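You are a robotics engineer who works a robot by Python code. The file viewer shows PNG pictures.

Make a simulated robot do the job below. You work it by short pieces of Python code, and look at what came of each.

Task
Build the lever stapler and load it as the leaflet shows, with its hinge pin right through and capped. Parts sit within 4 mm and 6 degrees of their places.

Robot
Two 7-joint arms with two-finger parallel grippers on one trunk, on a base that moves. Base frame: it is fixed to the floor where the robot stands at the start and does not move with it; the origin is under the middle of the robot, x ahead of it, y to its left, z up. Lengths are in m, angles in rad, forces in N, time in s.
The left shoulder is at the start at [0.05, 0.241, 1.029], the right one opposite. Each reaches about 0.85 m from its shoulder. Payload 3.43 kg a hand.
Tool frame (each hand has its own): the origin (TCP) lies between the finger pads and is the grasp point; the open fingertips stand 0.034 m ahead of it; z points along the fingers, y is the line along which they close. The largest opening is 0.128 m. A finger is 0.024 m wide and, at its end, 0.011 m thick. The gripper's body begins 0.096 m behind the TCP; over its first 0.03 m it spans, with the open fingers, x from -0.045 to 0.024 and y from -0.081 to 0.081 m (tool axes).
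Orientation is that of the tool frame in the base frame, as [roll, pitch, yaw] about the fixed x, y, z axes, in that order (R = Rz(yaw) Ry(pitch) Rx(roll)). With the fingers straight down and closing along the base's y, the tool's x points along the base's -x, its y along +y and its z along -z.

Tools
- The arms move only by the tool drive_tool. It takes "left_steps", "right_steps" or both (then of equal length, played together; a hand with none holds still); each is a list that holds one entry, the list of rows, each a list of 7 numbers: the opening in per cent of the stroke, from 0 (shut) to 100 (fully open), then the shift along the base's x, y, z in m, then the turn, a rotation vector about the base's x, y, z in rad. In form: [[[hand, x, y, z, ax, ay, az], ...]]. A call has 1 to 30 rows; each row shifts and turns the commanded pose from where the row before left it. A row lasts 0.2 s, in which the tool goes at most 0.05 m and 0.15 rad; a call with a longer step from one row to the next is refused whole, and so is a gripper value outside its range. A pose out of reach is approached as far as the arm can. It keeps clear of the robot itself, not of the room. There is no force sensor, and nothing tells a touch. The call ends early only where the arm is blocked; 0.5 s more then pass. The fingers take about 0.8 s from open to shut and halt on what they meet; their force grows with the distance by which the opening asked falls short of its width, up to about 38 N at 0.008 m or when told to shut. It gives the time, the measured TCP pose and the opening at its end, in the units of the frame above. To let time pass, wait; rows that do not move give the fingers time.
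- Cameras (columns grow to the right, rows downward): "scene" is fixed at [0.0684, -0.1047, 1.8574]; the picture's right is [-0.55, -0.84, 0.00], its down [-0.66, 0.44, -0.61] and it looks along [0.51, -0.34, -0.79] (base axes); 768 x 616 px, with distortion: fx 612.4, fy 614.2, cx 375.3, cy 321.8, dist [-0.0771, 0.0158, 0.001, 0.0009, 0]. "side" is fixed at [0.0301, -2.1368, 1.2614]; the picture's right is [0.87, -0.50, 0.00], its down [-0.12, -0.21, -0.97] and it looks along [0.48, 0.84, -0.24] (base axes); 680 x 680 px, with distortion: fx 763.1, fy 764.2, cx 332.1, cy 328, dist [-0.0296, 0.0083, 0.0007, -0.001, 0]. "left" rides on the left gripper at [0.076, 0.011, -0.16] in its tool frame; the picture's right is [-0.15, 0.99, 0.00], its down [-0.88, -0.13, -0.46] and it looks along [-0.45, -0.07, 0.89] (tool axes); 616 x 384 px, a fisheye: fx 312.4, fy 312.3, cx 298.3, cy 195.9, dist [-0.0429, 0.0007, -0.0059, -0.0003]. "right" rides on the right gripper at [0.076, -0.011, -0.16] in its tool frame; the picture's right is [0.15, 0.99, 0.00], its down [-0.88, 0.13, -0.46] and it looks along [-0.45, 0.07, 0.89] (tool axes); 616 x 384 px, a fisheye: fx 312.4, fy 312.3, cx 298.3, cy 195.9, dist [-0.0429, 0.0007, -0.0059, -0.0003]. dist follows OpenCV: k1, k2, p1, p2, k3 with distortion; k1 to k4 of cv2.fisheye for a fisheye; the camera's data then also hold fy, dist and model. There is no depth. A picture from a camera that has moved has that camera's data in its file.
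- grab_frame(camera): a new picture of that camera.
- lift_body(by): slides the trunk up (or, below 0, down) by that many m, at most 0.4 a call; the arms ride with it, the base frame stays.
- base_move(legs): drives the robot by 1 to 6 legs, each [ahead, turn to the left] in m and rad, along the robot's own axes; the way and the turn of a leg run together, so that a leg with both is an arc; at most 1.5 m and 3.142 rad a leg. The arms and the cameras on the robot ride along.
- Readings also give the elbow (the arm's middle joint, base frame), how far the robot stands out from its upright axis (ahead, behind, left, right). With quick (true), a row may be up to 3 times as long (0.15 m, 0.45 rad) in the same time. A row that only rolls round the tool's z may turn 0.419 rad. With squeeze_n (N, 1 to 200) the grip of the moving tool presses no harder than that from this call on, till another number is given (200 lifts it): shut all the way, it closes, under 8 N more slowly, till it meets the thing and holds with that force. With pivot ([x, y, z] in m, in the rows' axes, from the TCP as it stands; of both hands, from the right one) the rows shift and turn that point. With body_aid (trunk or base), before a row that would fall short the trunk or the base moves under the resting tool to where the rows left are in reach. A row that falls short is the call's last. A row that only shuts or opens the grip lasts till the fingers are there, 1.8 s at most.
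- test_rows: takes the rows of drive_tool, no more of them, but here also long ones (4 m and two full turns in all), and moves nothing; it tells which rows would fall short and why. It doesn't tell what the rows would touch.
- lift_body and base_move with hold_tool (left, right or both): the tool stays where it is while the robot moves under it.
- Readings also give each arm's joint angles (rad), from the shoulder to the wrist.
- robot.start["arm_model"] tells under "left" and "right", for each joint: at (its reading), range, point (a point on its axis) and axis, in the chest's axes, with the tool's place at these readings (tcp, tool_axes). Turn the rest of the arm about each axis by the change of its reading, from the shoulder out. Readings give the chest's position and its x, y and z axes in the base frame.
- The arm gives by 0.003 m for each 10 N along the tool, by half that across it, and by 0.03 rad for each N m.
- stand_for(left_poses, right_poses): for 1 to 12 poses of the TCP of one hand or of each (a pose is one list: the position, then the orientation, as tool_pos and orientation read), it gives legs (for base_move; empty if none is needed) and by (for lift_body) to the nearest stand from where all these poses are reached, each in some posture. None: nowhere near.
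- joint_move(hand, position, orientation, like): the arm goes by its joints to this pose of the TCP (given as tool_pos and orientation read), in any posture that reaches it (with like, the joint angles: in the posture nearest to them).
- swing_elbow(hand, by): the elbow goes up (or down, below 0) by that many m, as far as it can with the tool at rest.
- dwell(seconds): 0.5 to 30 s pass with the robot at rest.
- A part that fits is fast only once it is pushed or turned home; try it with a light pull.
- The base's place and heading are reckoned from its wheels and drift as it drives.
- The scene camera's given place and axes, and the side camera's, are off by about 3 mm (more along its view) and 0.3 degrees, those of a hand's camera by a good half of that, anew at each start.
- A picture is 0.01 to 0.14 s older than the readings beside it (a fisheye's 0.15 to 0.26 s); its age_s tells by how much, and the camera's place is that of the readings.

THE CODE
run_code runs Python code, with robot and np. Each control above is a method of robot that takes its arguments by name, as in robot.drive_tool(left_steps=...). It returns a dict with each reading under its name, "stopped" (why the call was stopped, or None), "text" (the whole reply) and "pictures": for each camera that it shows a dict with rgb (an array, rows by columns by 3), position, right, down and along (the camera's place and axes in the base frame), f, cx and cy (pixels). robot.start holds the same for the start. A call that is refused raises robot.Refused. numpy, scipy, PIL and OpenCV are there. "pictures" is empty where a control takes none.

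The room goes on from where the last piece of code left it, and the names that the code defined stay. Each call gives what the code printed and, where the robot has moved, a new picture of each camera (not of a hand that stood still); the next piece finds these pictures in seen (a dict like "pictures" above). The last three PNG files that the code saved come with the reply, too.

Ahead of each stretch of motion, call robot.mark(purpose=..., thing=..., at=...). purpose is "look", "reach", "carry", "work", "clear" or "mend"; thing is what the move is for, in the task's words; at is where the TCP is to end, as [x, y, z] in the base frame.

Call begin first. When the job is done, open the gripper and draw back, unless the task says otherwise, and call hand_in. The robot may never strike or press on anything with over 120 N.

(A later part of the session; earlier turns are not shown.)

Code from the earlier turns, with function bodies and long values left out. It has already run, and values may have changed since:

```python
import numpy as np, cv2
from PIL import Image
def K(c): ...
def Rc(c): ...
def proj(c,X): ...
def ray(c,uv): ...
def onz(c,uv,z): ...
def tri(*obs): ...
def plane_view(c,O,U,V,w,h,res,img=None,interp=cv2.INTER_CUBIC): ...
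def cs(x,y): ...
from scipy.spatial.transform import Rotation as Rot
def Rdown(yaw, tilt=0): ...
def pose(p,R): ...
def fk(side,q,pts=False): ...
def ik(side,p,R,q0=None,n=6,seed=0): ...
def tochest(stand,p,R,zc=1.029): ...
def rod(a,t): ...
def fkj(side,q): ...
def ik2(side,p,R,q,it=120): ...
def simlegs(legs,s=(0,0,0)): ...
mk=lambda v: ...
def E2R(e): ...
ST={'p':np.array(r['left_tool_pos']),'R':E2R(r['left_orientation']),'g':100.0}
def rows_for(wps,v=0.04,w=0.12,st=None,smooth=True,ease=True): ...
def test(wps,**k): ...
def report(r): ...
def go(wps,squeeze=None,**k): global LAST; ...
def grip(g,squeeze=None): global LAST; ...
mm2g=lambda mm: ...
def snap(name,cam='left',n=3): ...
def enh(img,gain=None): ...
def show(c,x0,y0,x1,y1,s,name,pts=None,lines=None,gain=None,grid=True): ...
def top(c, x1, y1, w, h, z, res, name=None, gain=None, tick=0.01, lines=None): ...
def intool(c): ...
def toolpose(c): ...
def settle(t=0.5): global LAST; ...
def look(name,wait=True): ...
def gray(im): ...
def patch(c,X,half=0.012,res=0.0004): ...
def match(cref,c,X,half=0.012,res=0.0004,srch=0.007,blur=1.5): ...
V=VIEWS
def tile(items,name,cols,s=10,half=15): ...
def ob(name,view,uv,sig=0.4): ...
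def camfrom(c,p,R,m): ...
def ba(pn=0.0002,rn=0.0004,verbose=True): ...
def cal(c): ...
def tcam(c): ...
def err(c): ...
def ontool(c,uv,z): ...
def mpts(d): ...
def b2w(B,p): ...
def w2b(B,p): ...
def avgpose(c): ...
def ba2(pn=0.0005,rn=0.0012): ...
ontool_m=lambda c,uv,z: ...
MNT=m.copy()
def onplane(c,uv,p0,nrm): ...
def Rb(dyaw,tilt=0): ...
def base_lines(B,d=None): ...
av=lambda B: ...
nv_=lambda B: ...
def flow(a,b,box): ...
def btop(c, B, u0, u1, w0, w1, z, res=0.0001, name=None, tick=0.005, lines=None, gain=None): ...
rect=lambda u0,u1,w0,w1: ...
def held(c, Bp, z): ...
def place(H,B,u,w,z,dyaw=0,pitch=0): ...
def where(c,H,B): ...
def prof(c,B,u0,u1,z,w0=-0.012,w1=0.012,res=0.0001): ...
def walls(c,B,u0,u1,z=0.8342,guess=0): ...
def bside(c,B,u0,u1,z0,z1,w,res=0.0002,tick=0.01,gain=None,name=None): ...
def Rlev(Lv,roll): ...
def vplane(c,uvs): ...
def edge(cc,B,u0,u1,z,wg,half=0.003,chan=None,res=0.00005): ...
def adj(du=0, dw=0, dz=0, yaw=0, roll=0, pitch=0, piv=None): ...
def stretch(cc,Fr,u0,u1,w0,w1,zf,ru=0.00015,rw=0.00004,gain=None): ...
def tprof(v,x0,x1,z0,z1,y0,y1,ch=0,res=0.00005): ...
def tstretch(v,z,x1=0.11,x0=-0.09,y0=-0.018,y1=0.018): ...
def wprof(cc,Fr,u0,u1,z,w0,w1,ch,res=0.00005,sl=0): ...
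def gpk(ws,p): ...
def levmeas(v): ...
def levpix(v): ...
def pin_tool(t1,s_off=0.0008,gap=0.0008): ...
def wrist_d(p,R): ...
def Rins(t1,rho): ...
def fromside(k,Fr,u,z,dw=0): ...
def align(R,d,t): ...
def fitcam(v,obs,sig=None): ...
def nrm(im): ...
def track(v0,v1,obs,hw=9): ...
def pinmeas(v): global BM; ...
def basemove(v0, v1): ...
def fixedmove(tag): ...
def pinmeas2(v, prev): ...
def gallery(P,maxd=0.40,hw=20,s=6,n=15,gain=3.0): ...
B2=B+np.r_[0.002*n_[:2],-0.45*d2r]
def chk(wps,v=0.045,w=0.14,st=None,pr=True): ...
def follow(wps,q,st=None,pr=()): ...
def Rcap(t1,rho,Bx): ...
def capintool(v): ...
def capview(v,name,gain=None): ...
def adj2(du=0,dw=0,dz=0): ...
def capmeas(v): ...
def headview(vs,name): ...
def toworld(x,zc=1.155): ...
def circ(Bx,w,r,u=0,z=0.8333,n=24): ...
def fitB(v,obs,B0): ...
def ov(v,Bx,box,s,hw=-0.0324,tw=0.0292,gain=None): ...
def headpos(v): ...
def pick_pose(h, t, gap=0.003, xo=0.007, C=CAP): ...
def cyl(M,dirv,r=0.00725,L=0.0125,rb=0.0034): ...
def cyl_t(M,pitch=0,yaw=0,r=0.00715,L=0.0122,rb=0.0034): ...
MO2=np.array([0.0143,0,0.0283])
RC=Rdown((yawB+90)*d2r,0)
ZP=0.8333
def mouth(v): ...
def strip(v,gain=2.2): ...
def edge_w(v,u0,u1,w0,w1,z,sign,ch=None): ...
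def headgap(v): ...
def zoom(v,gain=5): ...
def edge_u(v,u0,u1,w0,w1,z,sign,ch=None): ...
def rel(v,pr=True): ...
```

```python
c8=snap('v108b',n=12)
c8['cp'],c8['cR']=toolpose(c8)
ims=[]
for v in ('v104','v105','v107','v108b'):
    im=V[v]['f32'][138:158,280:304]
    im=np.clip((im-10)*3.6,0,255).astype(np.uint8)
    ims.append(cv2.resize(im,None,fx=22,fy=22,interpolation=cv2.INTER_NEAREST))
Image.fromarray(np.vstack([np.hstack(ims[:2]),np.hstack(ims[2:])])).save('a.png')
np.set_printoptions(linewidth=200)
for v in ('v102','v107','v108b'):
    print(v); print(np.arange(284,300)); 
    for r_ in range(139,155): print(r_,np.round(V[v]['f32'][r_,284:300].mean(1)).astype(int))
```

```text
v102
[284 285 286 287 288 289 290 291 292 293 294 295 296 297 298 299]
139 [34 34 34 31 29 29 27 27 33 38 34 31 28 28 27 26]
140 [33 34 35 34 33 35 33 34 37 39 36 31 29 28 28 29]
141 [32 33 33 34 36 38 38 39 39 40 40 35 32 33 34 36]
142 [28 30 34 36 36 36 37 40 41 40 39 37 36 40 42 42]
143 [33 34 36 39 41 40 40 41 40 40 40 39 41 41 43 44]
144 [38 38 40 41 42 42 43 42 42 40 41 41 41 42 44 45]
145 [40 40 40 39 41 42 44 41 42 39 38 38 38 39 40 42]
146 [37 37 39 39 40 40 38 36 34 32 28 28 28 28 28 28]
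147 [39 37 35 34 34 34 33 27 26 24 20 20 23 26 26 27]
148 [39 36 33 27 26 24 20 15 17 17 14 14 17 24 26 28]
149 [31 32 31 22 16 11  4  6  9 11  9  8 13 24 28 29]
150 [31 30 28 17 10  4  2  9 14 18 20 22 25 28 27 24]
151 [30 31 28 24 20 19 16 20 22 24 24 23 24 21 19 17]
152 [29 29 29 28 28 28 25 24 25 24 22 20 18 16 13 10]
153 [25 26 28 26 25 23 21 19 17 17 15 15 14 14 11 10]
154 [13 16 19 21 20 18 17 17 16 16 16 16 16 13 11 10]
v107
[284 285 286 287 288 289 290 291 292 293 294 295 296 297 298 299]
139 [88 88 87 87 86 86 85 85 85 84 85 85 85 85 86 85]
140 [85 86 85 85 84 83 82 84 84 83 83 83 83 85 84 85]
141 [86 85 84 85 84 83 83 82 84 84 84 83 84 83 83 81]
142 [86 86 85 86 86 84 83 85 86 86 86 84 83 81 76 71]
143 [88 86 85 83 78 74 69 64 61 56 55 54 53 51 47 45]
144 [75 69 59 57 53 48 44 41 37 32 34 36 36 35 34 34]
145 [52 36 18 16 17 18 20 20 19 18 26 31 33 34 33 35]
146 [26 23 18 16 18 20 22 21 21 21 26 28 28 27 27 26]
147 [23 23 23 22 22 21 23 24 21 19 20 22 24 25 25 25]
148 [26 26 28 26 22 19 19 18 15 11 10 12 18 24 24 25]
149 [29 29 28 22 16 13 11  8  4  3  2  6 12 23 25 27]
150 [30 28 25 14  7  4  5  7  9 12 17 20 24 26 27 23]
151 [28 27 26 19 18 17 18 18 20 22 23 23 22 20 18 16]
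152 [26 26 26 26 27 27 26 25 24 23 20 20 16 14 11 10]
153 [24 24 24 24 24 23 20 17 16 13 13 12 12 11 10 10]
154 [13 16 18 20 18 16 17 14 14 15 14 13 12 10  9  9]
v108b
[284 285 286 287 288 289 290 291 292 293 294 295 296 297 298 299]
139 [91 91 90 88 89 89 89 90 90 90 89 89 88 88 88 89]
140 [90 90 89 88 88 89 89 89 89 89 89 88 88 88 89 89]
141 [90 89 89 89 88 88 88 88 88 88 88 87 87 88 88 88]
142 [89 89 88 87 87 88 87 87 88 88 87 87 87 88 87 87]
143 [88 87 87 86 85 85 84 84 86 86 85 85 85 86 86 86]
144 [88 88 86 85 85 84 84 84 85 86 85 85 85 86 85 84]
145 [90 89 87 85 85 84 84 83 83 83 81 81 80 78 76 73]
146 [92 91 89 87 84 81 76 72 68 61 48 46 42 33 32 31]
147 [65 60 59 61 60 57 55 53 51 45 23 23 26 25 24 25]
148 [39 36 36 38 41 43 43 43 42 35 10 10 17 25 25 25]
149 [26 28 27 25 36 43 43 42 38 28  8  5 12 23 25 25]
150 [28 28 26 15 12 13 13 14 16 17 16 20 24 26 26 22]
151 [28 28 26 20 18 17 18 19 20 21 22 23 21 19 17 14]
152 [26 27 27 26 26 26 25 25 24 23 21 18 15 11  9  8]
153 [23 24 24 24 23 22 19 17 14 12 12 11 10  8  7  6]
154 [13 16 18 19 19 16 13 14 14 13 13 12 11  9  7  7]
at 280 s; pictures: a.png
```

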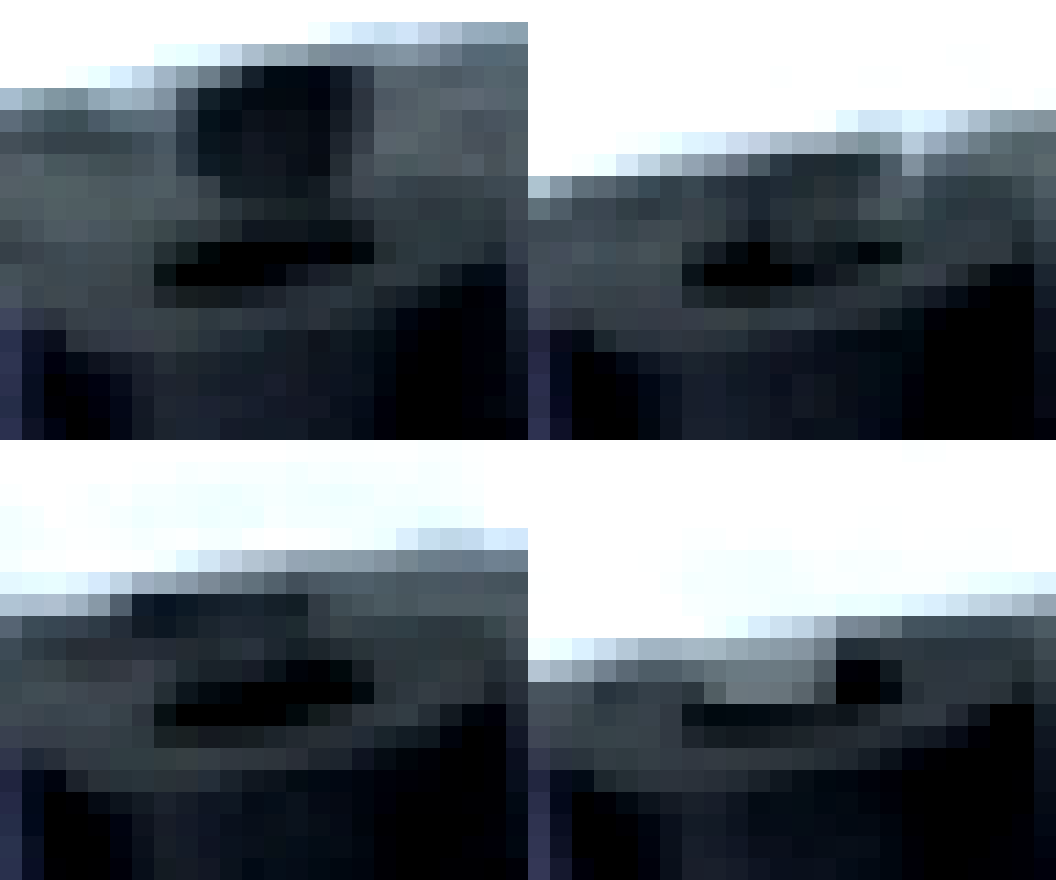

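```python
from scipy.optimize import least_squares
def gray(v):
    g=V[v]['f32'].mean(2); return np.clip(g*2.2,0,255).astype(np.uint8)
def depthpts(v):
    k=cal(v); g=gray(v); m=np.zeros_like(g); m[8:232,20:596]=255
    cv2.fillPoly(m,[np.array([(255,138),(335,132),(375,240),(205,240)],np.int32)],0)
    cv2.circle(m,(275,60),22,0,-1); m[:,585:]=0
    pts=cv2.goodFeaturesToTrack(g,120,0.03,7,mask=m,blockSize=5)[:,0]
    X=[]
    for uv in pts:
        z=0.785; Q=w2b(B2,onz(k,uv,0.849))
        if -0.024<Q[0]<0.024 and abs(Q[1])<0.025: z=0.849
        else:
            for zz in (0.895,0.885,0.875,0.865,0.855):
                Q=w2b(B2,onz(k,uv,zz)); ztop=min(0.895,0.849+max(0,Q[0]-0.025)*0.33)
                if 0.02<Q[0]<0.23 and abs(Q[1])<0.017 and abs(ztop-zz)<0.008: z=zz; break
            else:
                Q=w2b(B2,onz(k,uv,0.805))
                if -0.04<Q[0]<0.22 and abs(Q[1])<0.04: z=0.805
        X.append(onz(k,uv,z))
    return pts,np.array(X)
def relpose(v0,v1,pr=True):
    pts,X=depthpts(v0); p0,R0=toolpose(V[v0]); p1,R1=toolpose(V[v1])
    ini=proj(cal(v1),X).astype(np.float32)
    g0=gray(v0); g1=gray(v1); g1=np.clip(g1*(g0[:230].mean()/g1[:230].mean()),0,255).astype(np.uint8)
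    q,st,er=cv2.calcOpticalFlowPyrLK(g0,g1,pts,ini.copy(),winSize=(11,11),maxLevel=1,flags=cv2.OPTFLOW_USE_INITIAL_FLOW,criteria=(3,50,0.001))
    ok=st[:,0]>0; M0=p0+R0@MO2
    def f(x):
        R=Rot.from_rotvec(x[3:]*1e-3).as_matrix()@R0; p=M0+(av(B2)*x[0]+nv_(B2)*x[1]+[0,0,x[2]])*1e-3-R@MO2
        return np.r_[(proj(camfrom(V[v1],p,R,MNT),X[ok])-q[ok]).ravel(),x[3:]*0.05]
    s=least_squares(f,np.zeros(6),loss='soft_l1',f_scale=0.15)
    if pr: print(v0,'->',v1,'mouth moved u,w,z',np.round(s.x[:3],2),'rot mrad',np.round(s.x[3:],1),'n',ok.sum(),'med',round(float(np.median(abs(s.fun))),3))
    return s.x
for v in ('v102','v103','v104','v105','v106','v107'): relpose('v108b',v)
robot.mark(purpose='mend', thing='cap', at=[float(x) for x in adj2(0.3,0,-1.0)])
go([(adj2(0.3,0,-1.0),None,None)],v=0.002)
c=look('v109'); rel('v108'); rel('v109'); relpose('v108b','v109')
def raw(v):
    print(v); print('   ',np.arange(284,300))
    for r_ in range(143,153): print(r_,' '.join('%3d'%x for x in np.round(V[v]['f32'][r_,284:300].mean(1))))
raw('v109')
Image.fromarray(np.hstack([zoom('v108'),zoom('v109')])).save('a.png')
```

```text
v108b -> v102 mouth moved u,w,z [0.62 7.26 0.4 ] rot mrad [ 3.2 -7.8  2. ] n 54 med 0.509
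v108b -> v103 mouth moved u,w,z [0.09 2.81 0.09] rot mrad [ 1.7 -4.   1.5] n 55 med 0.302
v108b -> v104 mouth moved u,w,z [1.22 3.54 0.06] rot mrad [ 1.7 -4.2  0.2] n 55 med 0.403
v108b -> v105 mouth moved u,w,z [ 1.61  1.21 -0.18] rot mrad [ 0.1 -2.7 -0. ] n 55 med 0.251
v108b -> v106 mouth moved u,w,z [1.07 2.12 0.95] rot mrad [ 0.7 -3.7  0.6] n 55 med 0.26
v108b -> v107 mouth moved u,w,z [0.11 1.56 0.08] rot mrad [ 0.5 -2.3  0.5] n 55 med 0.216
t 280.7 stop None p [ 0.924  -0.3377  0.8601] err mm [-3.6  1.1  0.5] rot deg [ 0.31 -0.03 -0.05] open 0.0145 q [1.248, 1.262, -1.325, 1.705, 1.463, -1.525, 1.281] el [0.7039, -0.1394, 1.1143]
v109 cam-tool [ 0.9253 -0.3379  0.8608] err mm [-2.2  1.   1.2] rot [ 0.31 -0.01 -0.03] open 0.0145
v108 {'rear': -19.95, 'front': 20.19, 'len': 40.15, 'cen': 0.12, 'bore_u': -0.76, 'mouth_w': 28.18, 'head': -34.74, 'z1': 833.75, 'z2': 832.66}
v109 {'rear': -20.01, 'front': 19.98, 'len': 39.99, 'cen': -0.01, 'bore_u': -0.28, 'mouth_w': 27.35, 'head': -34.88, 'z1': 832.42, 'z2': 831.66}
v108b -> v109 mouth moved u,w,z [ 0.42 -0.78 -0.79] rot mrad [-0.4  2.5 -1. ] n 55 med 0.226
v109
    [284 285 286 287 288 289 290 291 292 293 294 295 296 297 298 299]
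143  88  88  89  88  88  88  88  89  86  87  86  85  86  85  85  85
144  88  88  88  87  86  88  87  87  87  86  86  84  84  84  84  85
145  88  88  87  86  86  85  85  87  86  86  85  84  83  84  85  86
146  87  88  86  85  85  86  85  86  86  87  86  83  84  84  87  88
147  86  86  85  84  85  86  87  87  87  85  83  79  75  74  69  63
148  85  84  80  78  79  78  75  73  70  67  70  57  50  50  45  41
149  80  75  69  65  63  60  51  45  40  37  46  25  16  20  22  23
150  36  35  32  24  34  42  40  36  33  31  35  27  23  24  24  20
151  24  25  24  18  24  31  30  28  26  26  27  23  20  16  14  10
152  25  27  26  24  24  24  22  21  20  20  18  17  12   8   5   4
at 281 s; pictures: scene, side, a.png
```

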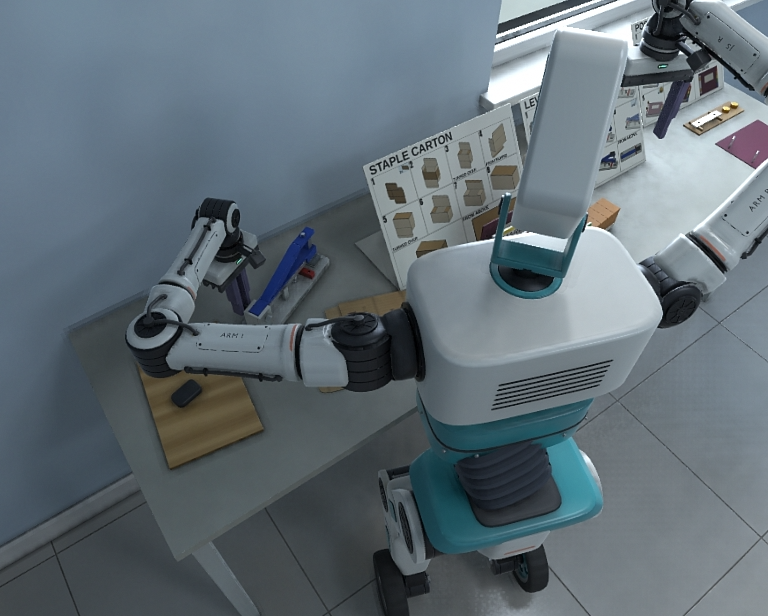

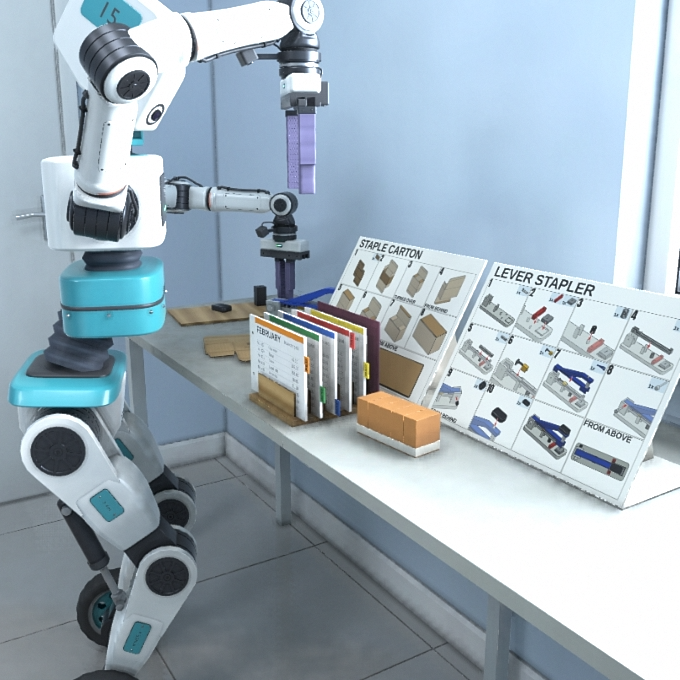

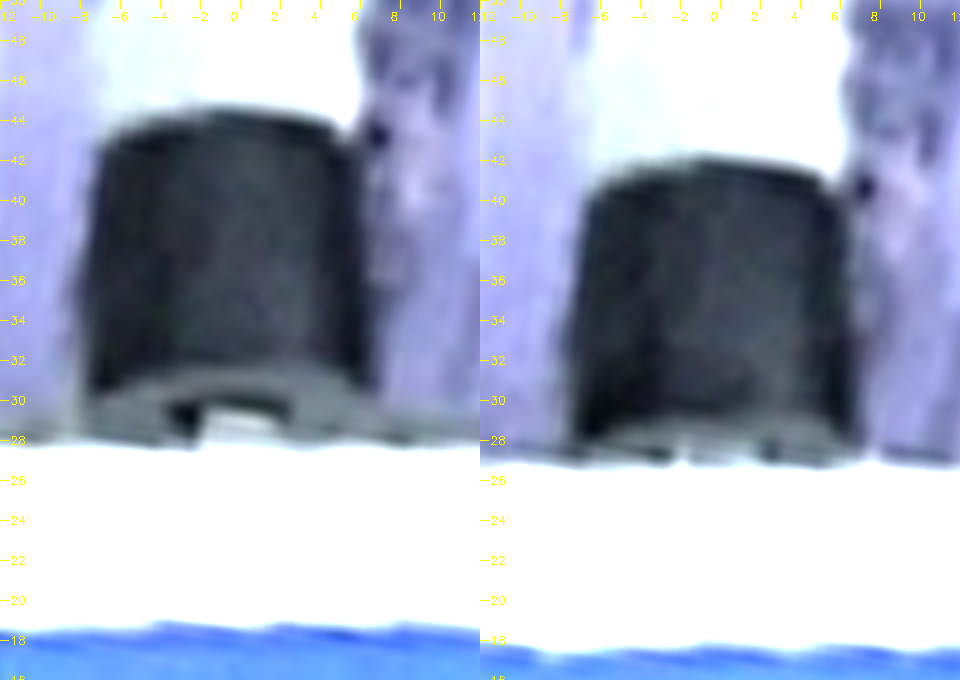

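```python
robot.mark(purpose='work', thing='cap', at=[float(x) for x in b2w(B2,[0,0.0225,0.832])-RC@MO2])
go([(adj2(0.1,-1.4,-0.15),None,None)],v=0.0012)
c=look('v110'); rel('v109'); rel('v110'); relpose('v109','v110')
Image.fromarray(np.hstack([strip('v109'),strip('v110')])).save('a.png')
```

```text
t 281.8 stop None p [ 0.924  -0.3389  0.8609] err mm [-2.4  0.7  1.5] rot deg [ 0.31 -0.03 -0.05] open 0.0145 q [1.248, 1.26, -1.325, 1.709, 1.463, -1.525, 1.285] el [0.7039, -0.1394, 1.1143]
v110 cam-tool [ 0.9248 -0.338   0.8611] err mm [-1.6  1.5  1.7] rot [ 0.29 -0.03  0.09] open 0.0145
v109 {'rear': -20.01, 'front': 19.98, 'len': 39.99, 'cen': -0.01, 'bore_u': -0.28, 'mouth_w': 27.35, 'head': -34.88, 'z1': 832.42, 'z2': 831.66}
v110 {'rear': -20.43, 'front': 19.6, 'len': 40.03, 'cen': -0.41, 'bore_u': 0.08, 'mouth_w': 26.36, 'head': -35.0, 'z1': 832.73, 'z2': 832.46}
v109 -> v110 mouth moved u,w,z [ 0.53 -0.73 -0.11] rot mrad [-0.   1.2 -0.6] n 63 med 0.221
at 282 s; pictures: scene, side, a.png
```

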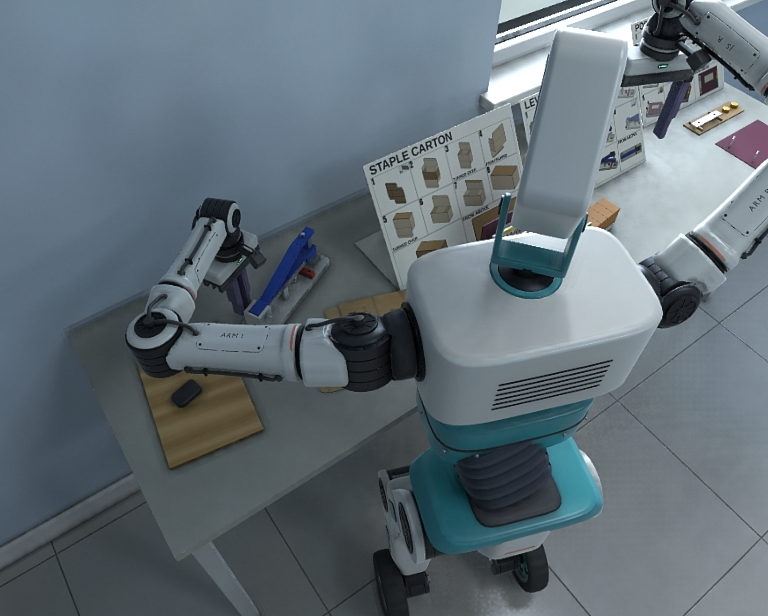

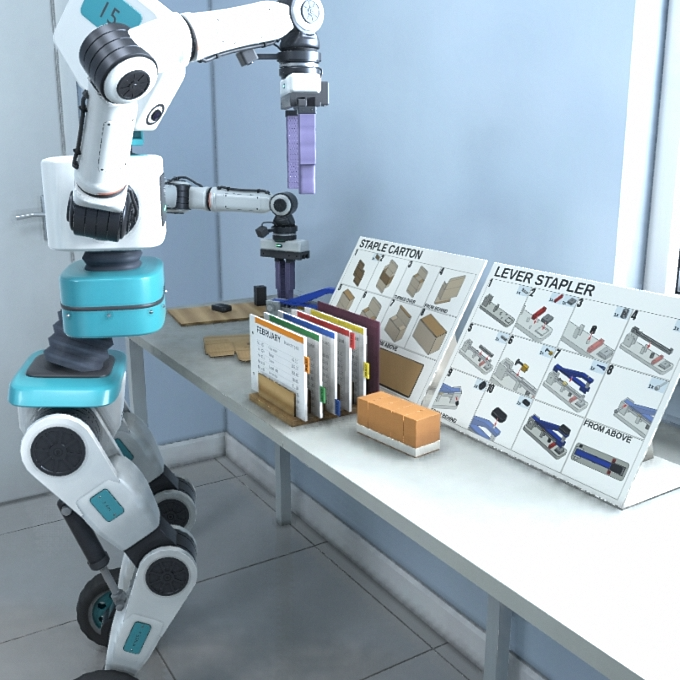

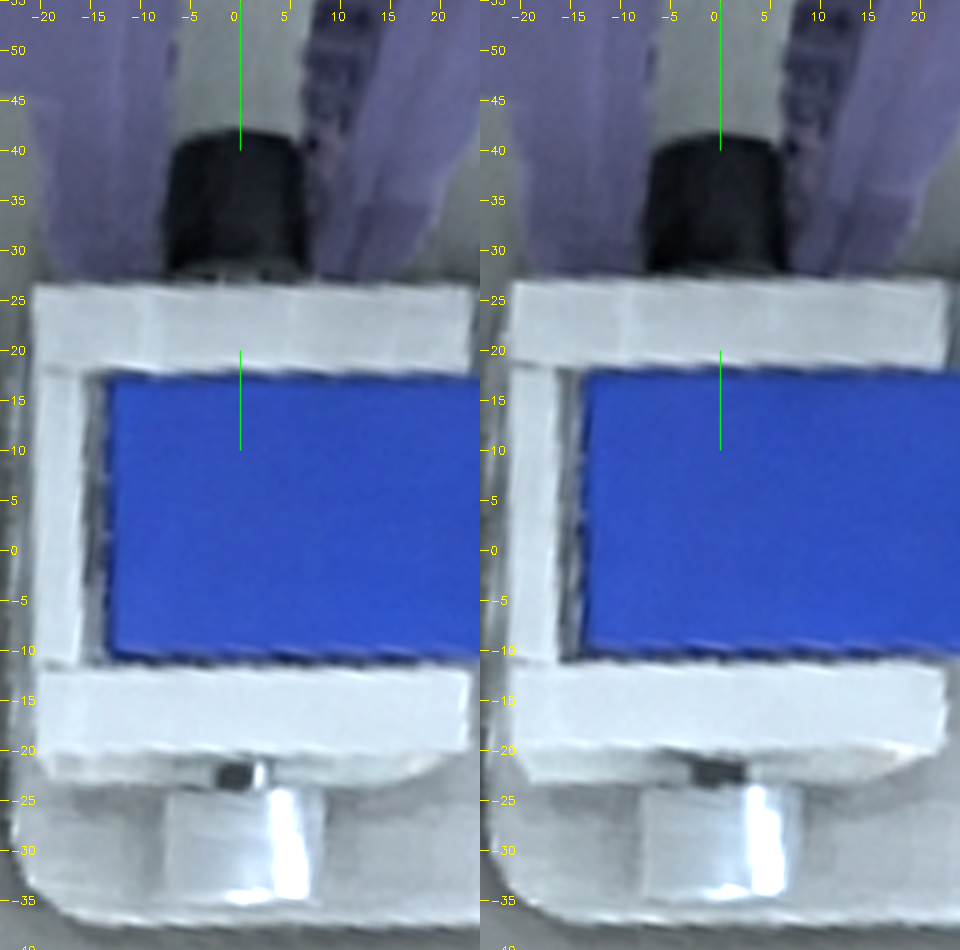

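```python
go([(adj2(-0.1,-2.0,-0.1),None,None)],v=0.0012)
c=look('v111'); rel('v110'); rel('v111'); relpose('v110','v111')
Image.fromarray(np.hstack([strip('v110'),strip('v111')])).save('a.png')
```

```text
t 283.0 stop None p [ 0.922  -0.34    0.8604] err mm [-2.6  0.4  1.1] rot deg [ 0.31 -0.03 -0.05] open 0.0145 q [1.246, 1.264, -1.323, 1.717, 1.461, -1.525, 1.29] el [0.6996, -0.1356, 1.1138]
v111 cam-tool [ 0.9225 -0.3393  0.8602] err mm [-2.   1.1  0.9] rot [0.28 0.07 0.13] open 0.0145
v110 {'rear': -20.43, 'front': 19.6, 'len': 40.03, 'cen': -0.41, 'bore_u': 0.08, 'mouth_w': 26.36, 'head': -35.0, 'z1': 832.73, 'z2': 832.46}
v111 {'rear': -20.51, 'front': 19.75, 'len': 40.26, 'cen': -0.38, 'bore_u': 0.11, 'mouth_w': 24.63, 'head': -34.99, 'z1': 831.92, 'z2': 832.06}
v110 -> v111 mouth moved u,w,z [-0.13 -1.75  0.13] rot mrad [-0.8  1.1 -0.8] n 70 med 0.333
at 284 s; pictures: scene, side, a.png
```

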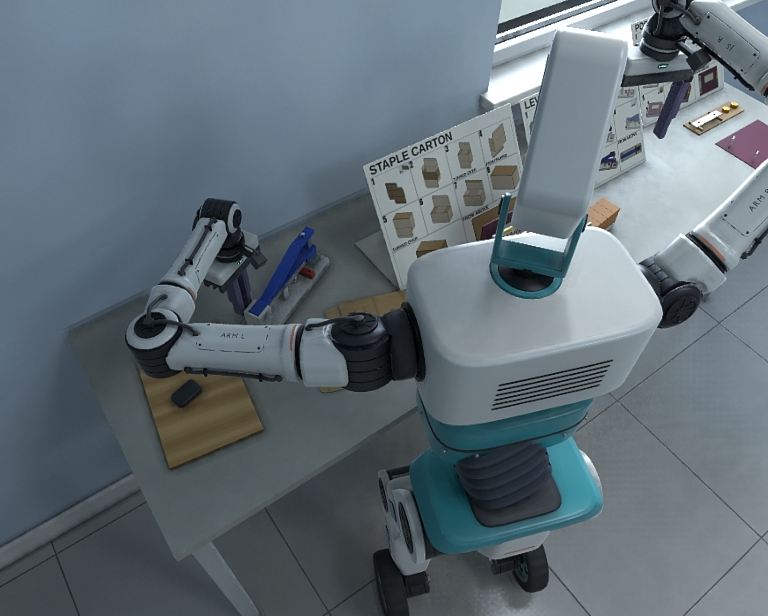

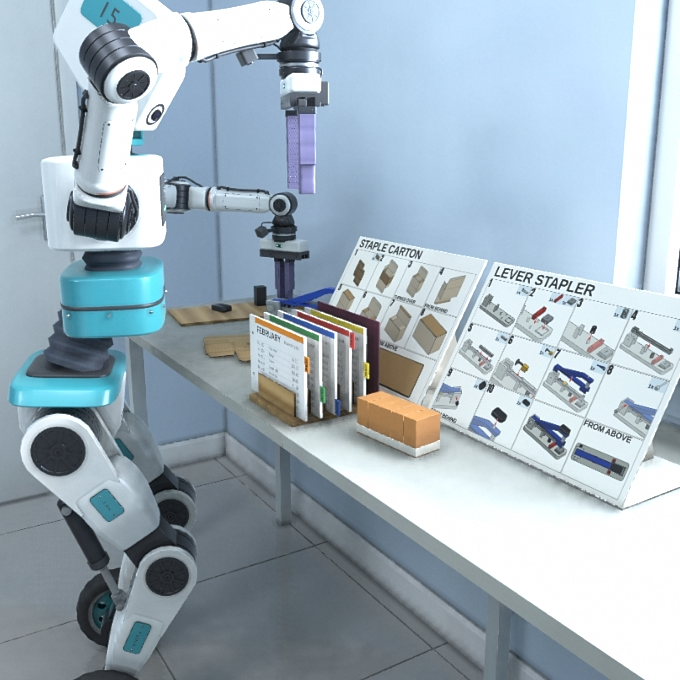

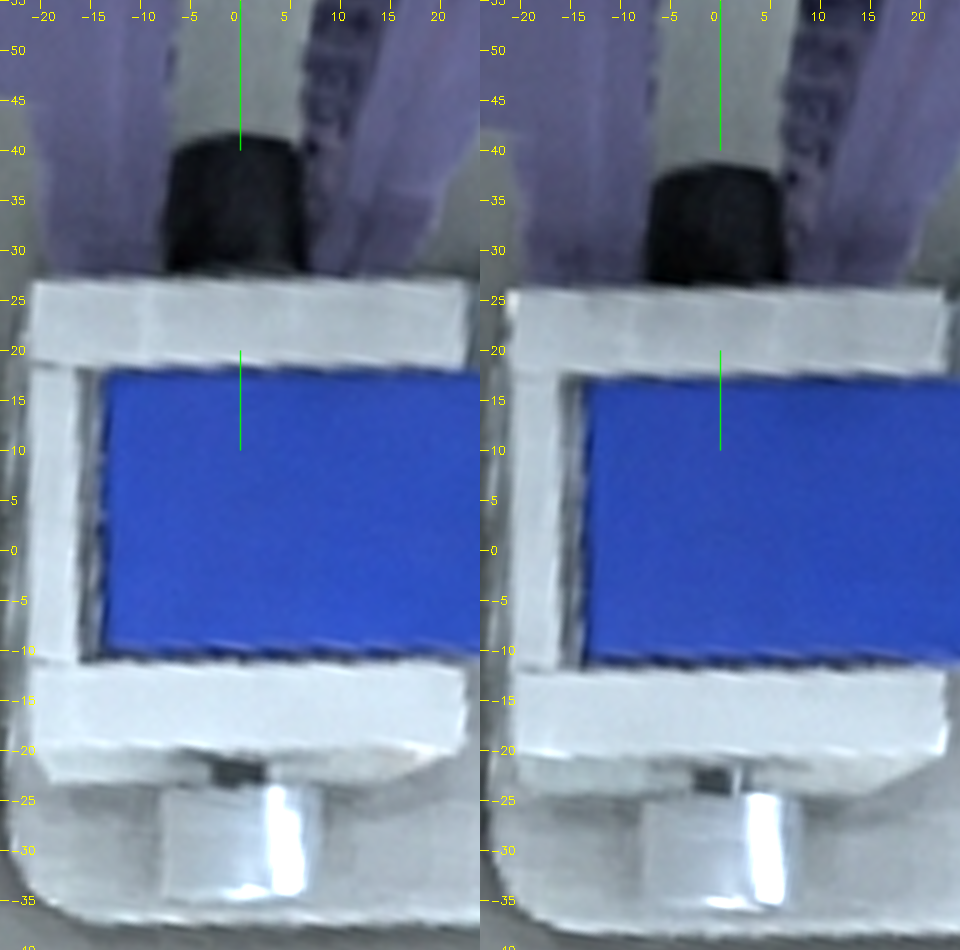

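```python
def headgap(v):
    b=edge_w(v,-0.008,0.016,-0.018,-0.010,0.849,+1,ch=0); f=edge_w(v,-0.008,0.016,0.009,0.017,0.849,-1,ch=0); l=(b+f)/2
    e=edge_w(v,-0.002,0.005,(l-37.2)*1e-3,(l-30)*1e-3,0.8405,-1)
    return dict(head=round(e,2),lever=round(l,2),rel=round(e-l,2),width=round(f-b,2))
go([(adj2(-0.1,-2.8,0),None,None)],v=0.0012)
c=look('v112'); rel('v110'); rel('v111'); rel('v112'); relpose('v111','v112')
Image.fromarray(np.hstack([strip('v111'),strip('v112')])).save('a.png')
```

```text
t 284.4 stop None p [ 0.921  -0.341   0.8598] err mm [-1.   0.6  0.5] rot deg [ 0.31 -0.03 -0.05] open 0.0145 q [1.244, 1.265, -1.323, 1.726, 1.461, -1.525, 1.299] el [0.6996, -0.1356, 1.1138]
v112 cam-tool [ 0.9207 -0.3413  0.8615] err mm [-1.3  0.3  2.2] rot [ 0.24 -0.09  0.21] open 0.0145
v110 {'rear': -20.43, 'front': 19.6, 'len': 40.03, 'cen': -0.41, 'bore_u': 0.08, 'mouth_w': 26.36, 'head': -35.0, 'z1': 832.73, 'z2': 832.46}
v111 {'rear': -20.51, 'front': 19.75, 'len': 40.26, 'cen': -0.38, 'bore_u': 0.11, 'mouth_w': 24.63, 'head': -35.12, 'z1': 831.92, 'z2': 832.06}
v112 {'rear': -19.49, 'front': 20.78, 'len': 40.27, 'cen': 0.65, 'bore_u': 0.11, 'mouth_w': 22.14, 'head': -35.51, 'z1': 833.17, 'z2': 831.46}
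v111 -> v112 mouth moved u,w,z [ 0.06 -2.08  0.07] rot mrad [ 0.2  1.7 -0. ] n 64 med 0.334
at 285 s; pictures: scene, side, a.png
```

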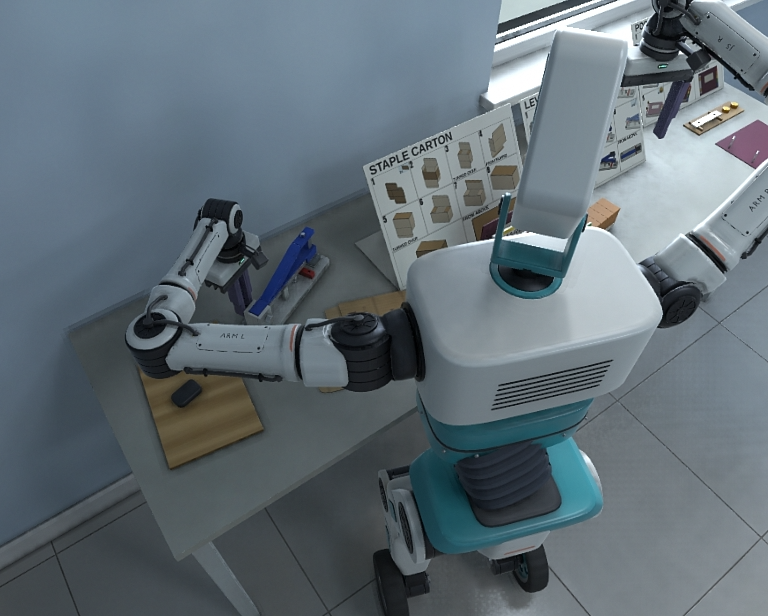

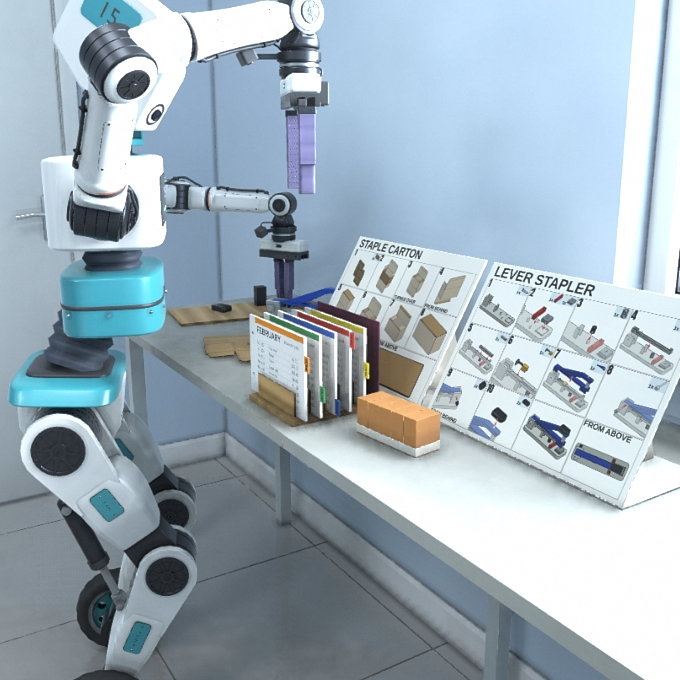

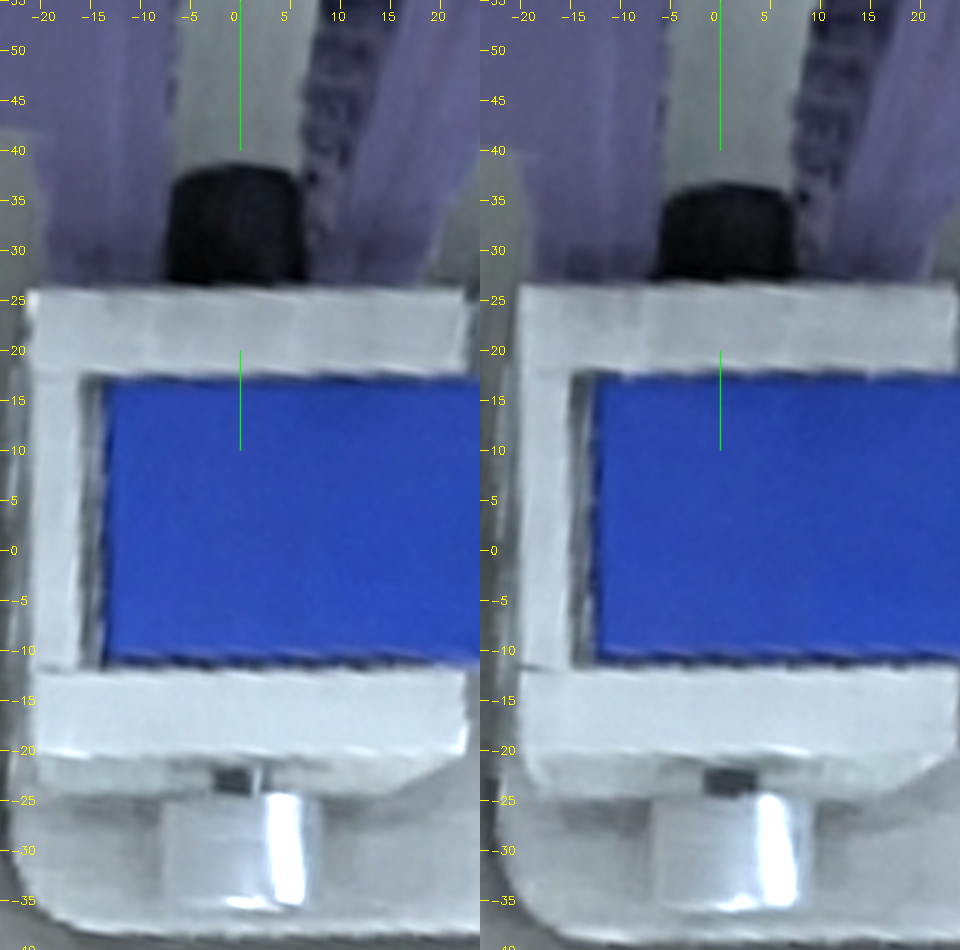

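```python
P112=ST['p'].copy()
robot.mark(purpose='mend', thing='cap', at=[float(x) for x in adj2(0,2.0,0)])
go([(adj2(0,2.0,0),None,None)],v=0.0015)
c=look('v113'); rel('v111'); rel('v112'); rel('v113'); relpose('v112','v113')
Image.fromarray(np.hstack([strip('v112'),strip('v113')])).save('a.png')
```

```text
t 285.4 stop None p [ 0.9211 -0.3411  0.8598] err mm [-2.7 -0.4  0.5] rot deg [ 0.31 -0.03 -0.05] open 0.0145 q [1.244, 1.265, -1.323, 1.726, 1.461, -1.525, 1.297] el [0.6996, -0.1356, 1.1138]
v113 cam-tool [ 0.9208 -0.3415  0.8616] err mm [-3.1 -0.8  2.3] rot [ 0.19 -0.06  0.2 ] open 0.0145
v111 {'rear': -20.51, 'front': 19.75, 'len': 40.26, 'cen': -0.38, 'bore_u': 0.11, 'mouth_w': 24.63, 'head': -35.12, 'z1': 831.92, 'z2': 832.06}
v112 {'rear': -19.49, 'front': 20.78, 'len': 40.27, 'cen': 0.65, 'bore_u': 0.11, 'mouth_w': 22.14, 'head': -35.51, 'z1': 833.17, 'z2': 831.46}
v113 {'rear': -19.36, 'front': 20.78, 'len': 40.13, 'cen': 0.71, 'bore_u': 0.2, 'mouth_w': 22.11, 'head': -35.54, 'z1': 833.22, 'z2': 831.46}
v112 -> v113 mouth moved u,w,z [ 0.12 -0.02  0.09] rot mrad [-1.   0.4 -0.4] n 93 med 0.106
at 286 s; pictures: scene, side, a.png
```

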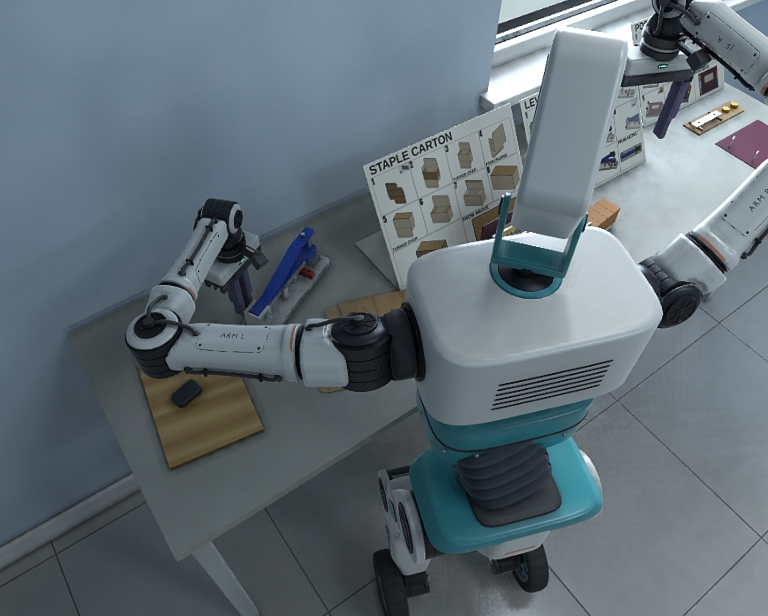

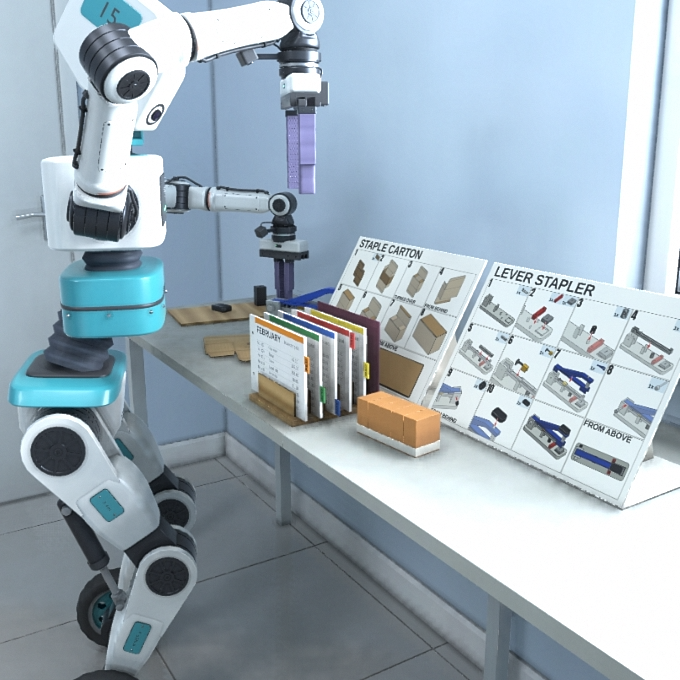

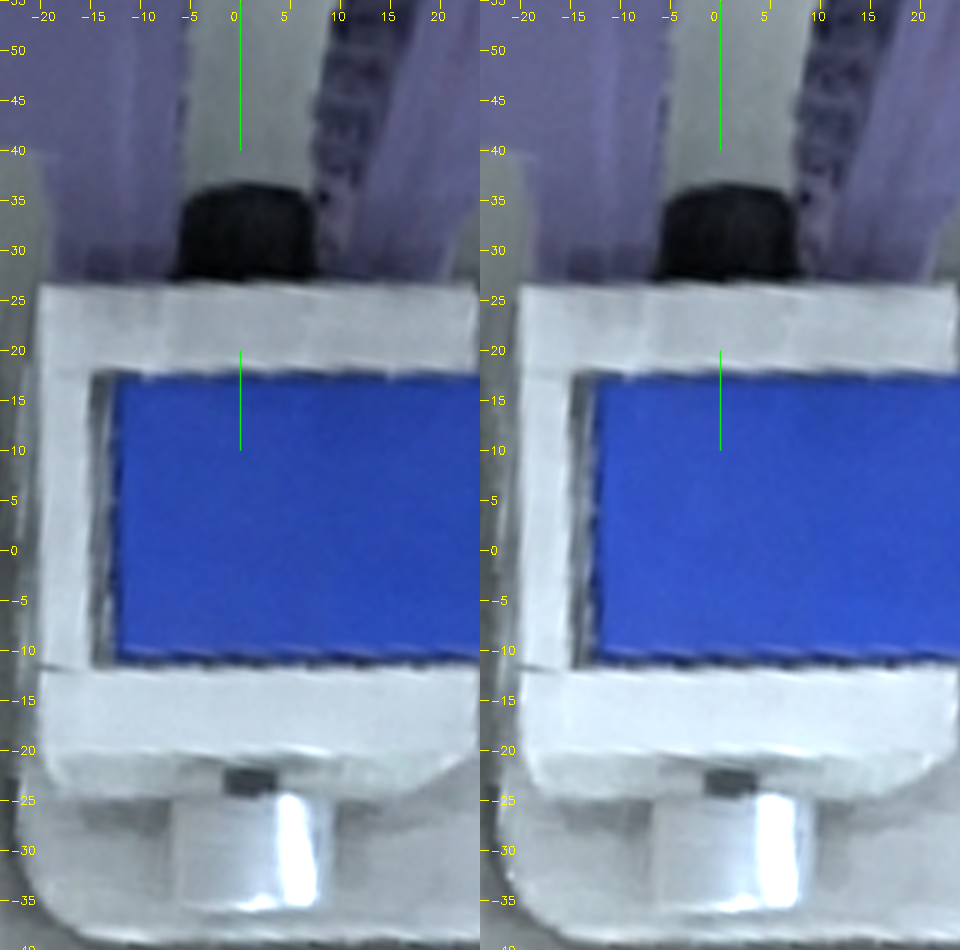

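```python
go([(adj2(0,2.0,0),None,None)],v=0.002)
c=look('v114'); rel('v113'); rel('v114'); relpose('v113','v114')
Image.fromarray(np.hstack([strip('v113'),strip('v114')])).save('a.png')
```

```text
t 286.5 stop None p [ 0.9224 -0.3377  0.8597] err mm [-3.2  2.1  0.4] rot deg [ 0.26  0.07 -0.05] open 0.0145 q [1.244, 1.262, -1.321, 1.71, 1.463, -1.525, 1.285] el [0.6989, -0.1376, 1.1139]
v114 cam-tool [ 0.9238 -0.3395  0.8616] err mm [-1.8  0.3  2.3] rot [0.26 0.06 0.06] open 0.0145
v113 {'rear': -19.36, 'front': 20.78, 'len': 40.13, 'cen': 0.71, 'bore_u': 0.2, 'mouth_w': 22.11, 'head': -35.54, 'z1': 833.22, 'z2': 831.46}
v114 {'rear': -19.6, 'front': 20.63, 'len': 40.23, 'cen': 0.52, 'bore_u': -0.09, 'mouth_w': 25.64, 'head': -35.4, 'z1': 833.32, 'z2': 831.46}
v113 -> v114 mouth moved u,w,z [-0.27  3.57 -0.21] rot mrad [ 0.3 -2.8  0.7] n 69 med 0.328
at 287 s; pictures: scene, left, side, a.png
```

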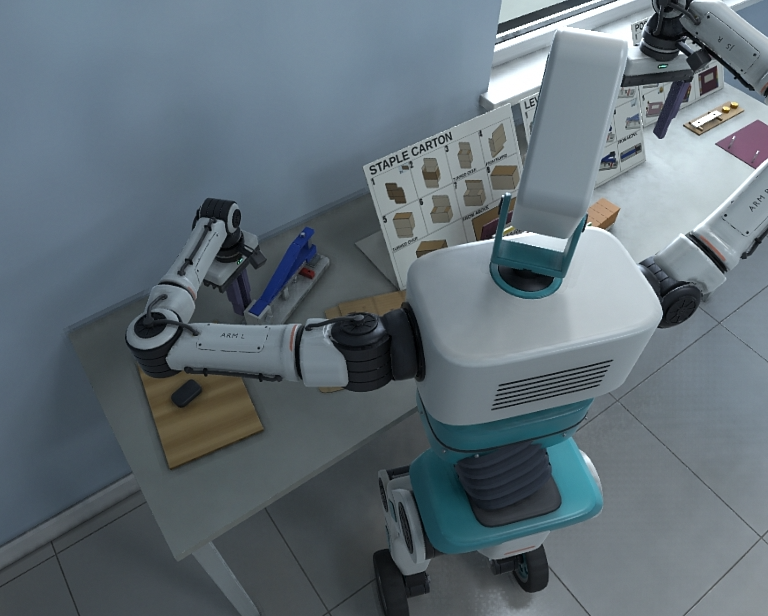

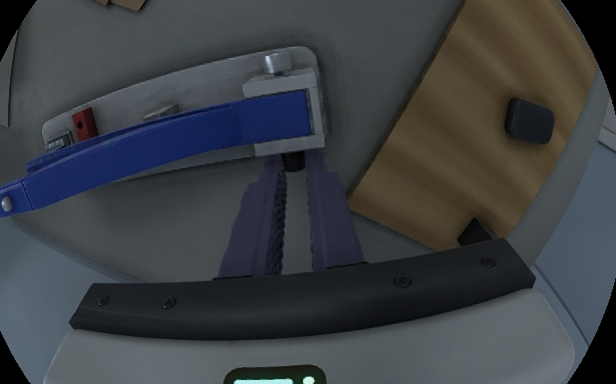

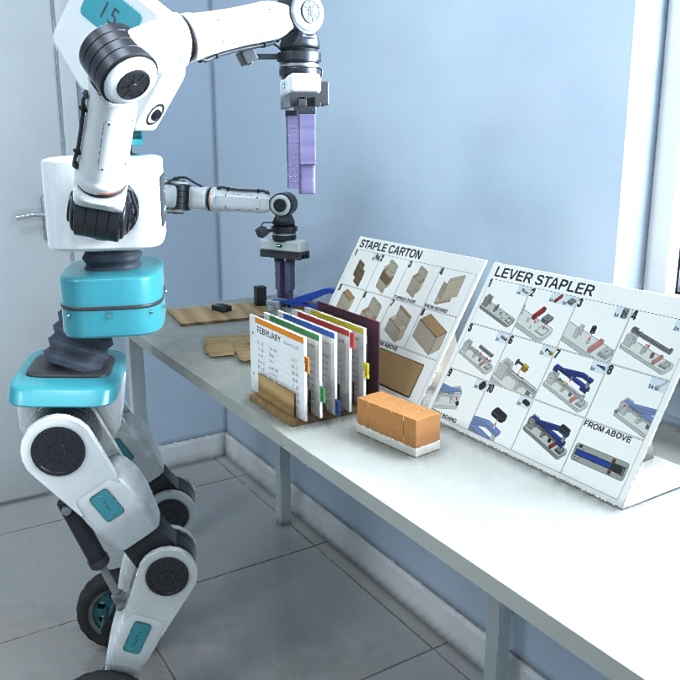

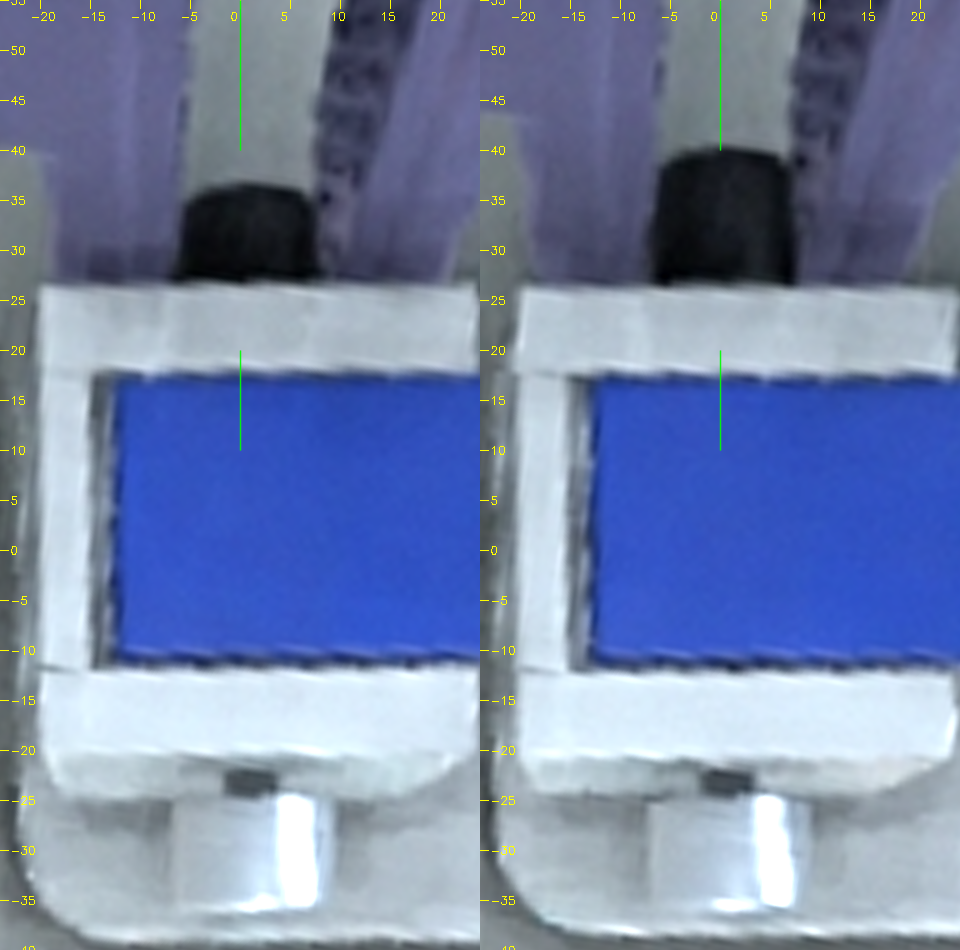

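```python
def tcp_at(u,w,z):  # commanded TCP for a real TCP at (u,w) mm in the stapler's frame, commanded height z
    p=b2w(B2,[u*1e-3,w*1e-3,0])-np.array([-0.0022,0.0009,0]); p[2]=z; return p
ZC=ST['p'][2]; print(ZC, w2b(B2,ST['p']), w2b(B2,tcp_at(0,40,ZC)))
wps=[(adj2(0,8,0),None,None),(tcp_at(-1,49,ZC+0.012),None,None),(tcp_at(-2,44,ZC+0.040),None,None),(tcp_at(-4,0,ZC+0.043),None,None),(tcp_at(-6,-52,ZC+0.040),None,None),(tcp_at(-6,-56,ZC+0.02),None,None),(tcp_at(-6,-53,ZC),None,None)]
rows,_=rows_for(wps,v=0.015); P=ST['p']+np.cumsum(np.array(rows)[:,1:4],0); print(np.round([w2b(B2,p)*1000 for p in P]))
chk(wps,v=0.015)
robot.mark(purpose='mend', thing='hinge pin', at=[float(x) for x in tcp_at(-6,-44,ZC)])
go(wps,v=0.015)
c=look('v115'); print(w2b(B2,c['cp']),w2b(B2,c['tp']))
btop(cal('v115'),B2,-0.03,0.03,-0.075,0.04,0.841,res=0.00012,name='a.png',gain=2.5);
```

```text
0.8593000000000001 [0.0014 0.0405 0.8593] [0.0018 0.0415 0.8593]
[[  1.  48. 859.]
 [  1.  49. 873.]
 [  0.  48. 886.]
 [ -0.  42. 896.]
 [ -1.  30. 900.]
 [ -2.  16. 901.]
 [ -2.   2. 902.]
 [ -3. -13. 901.]
 [ -3. -27. 901.]
 [ -4. -40. 899.]
 [ -4. -50. 892.]
 [ -4. -53. 880.]
 [ -4. -53. 866.]
 [ -4. -51. 859.]]
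14 rows; wrist 0.344 0.439 | every row is in reach
t 290.2 stop None p [ 0.8381 -0.3759  0.8599] err mm [-3.5  1.7  0.6] rot deg [ 0.26  0.07 -0.05] open 0.0145 q [1.185, 1.344, -1.304, 2.073, 1.44, -1.518, 1.566] el [0.6813, -0.1221, 1.1155]
v115 cam-tool [ 0.8382 -0.3752  0.8597] err mm [-3.4  2.4  0.4] rot [ 0.3  -0.01 -0.01] open 0.0145
[-0.0078 -0.0534  0.8597] [-0.0073 -0.0536  0.8601]
at 291 s; pictures: scene, left, side, a.png
```

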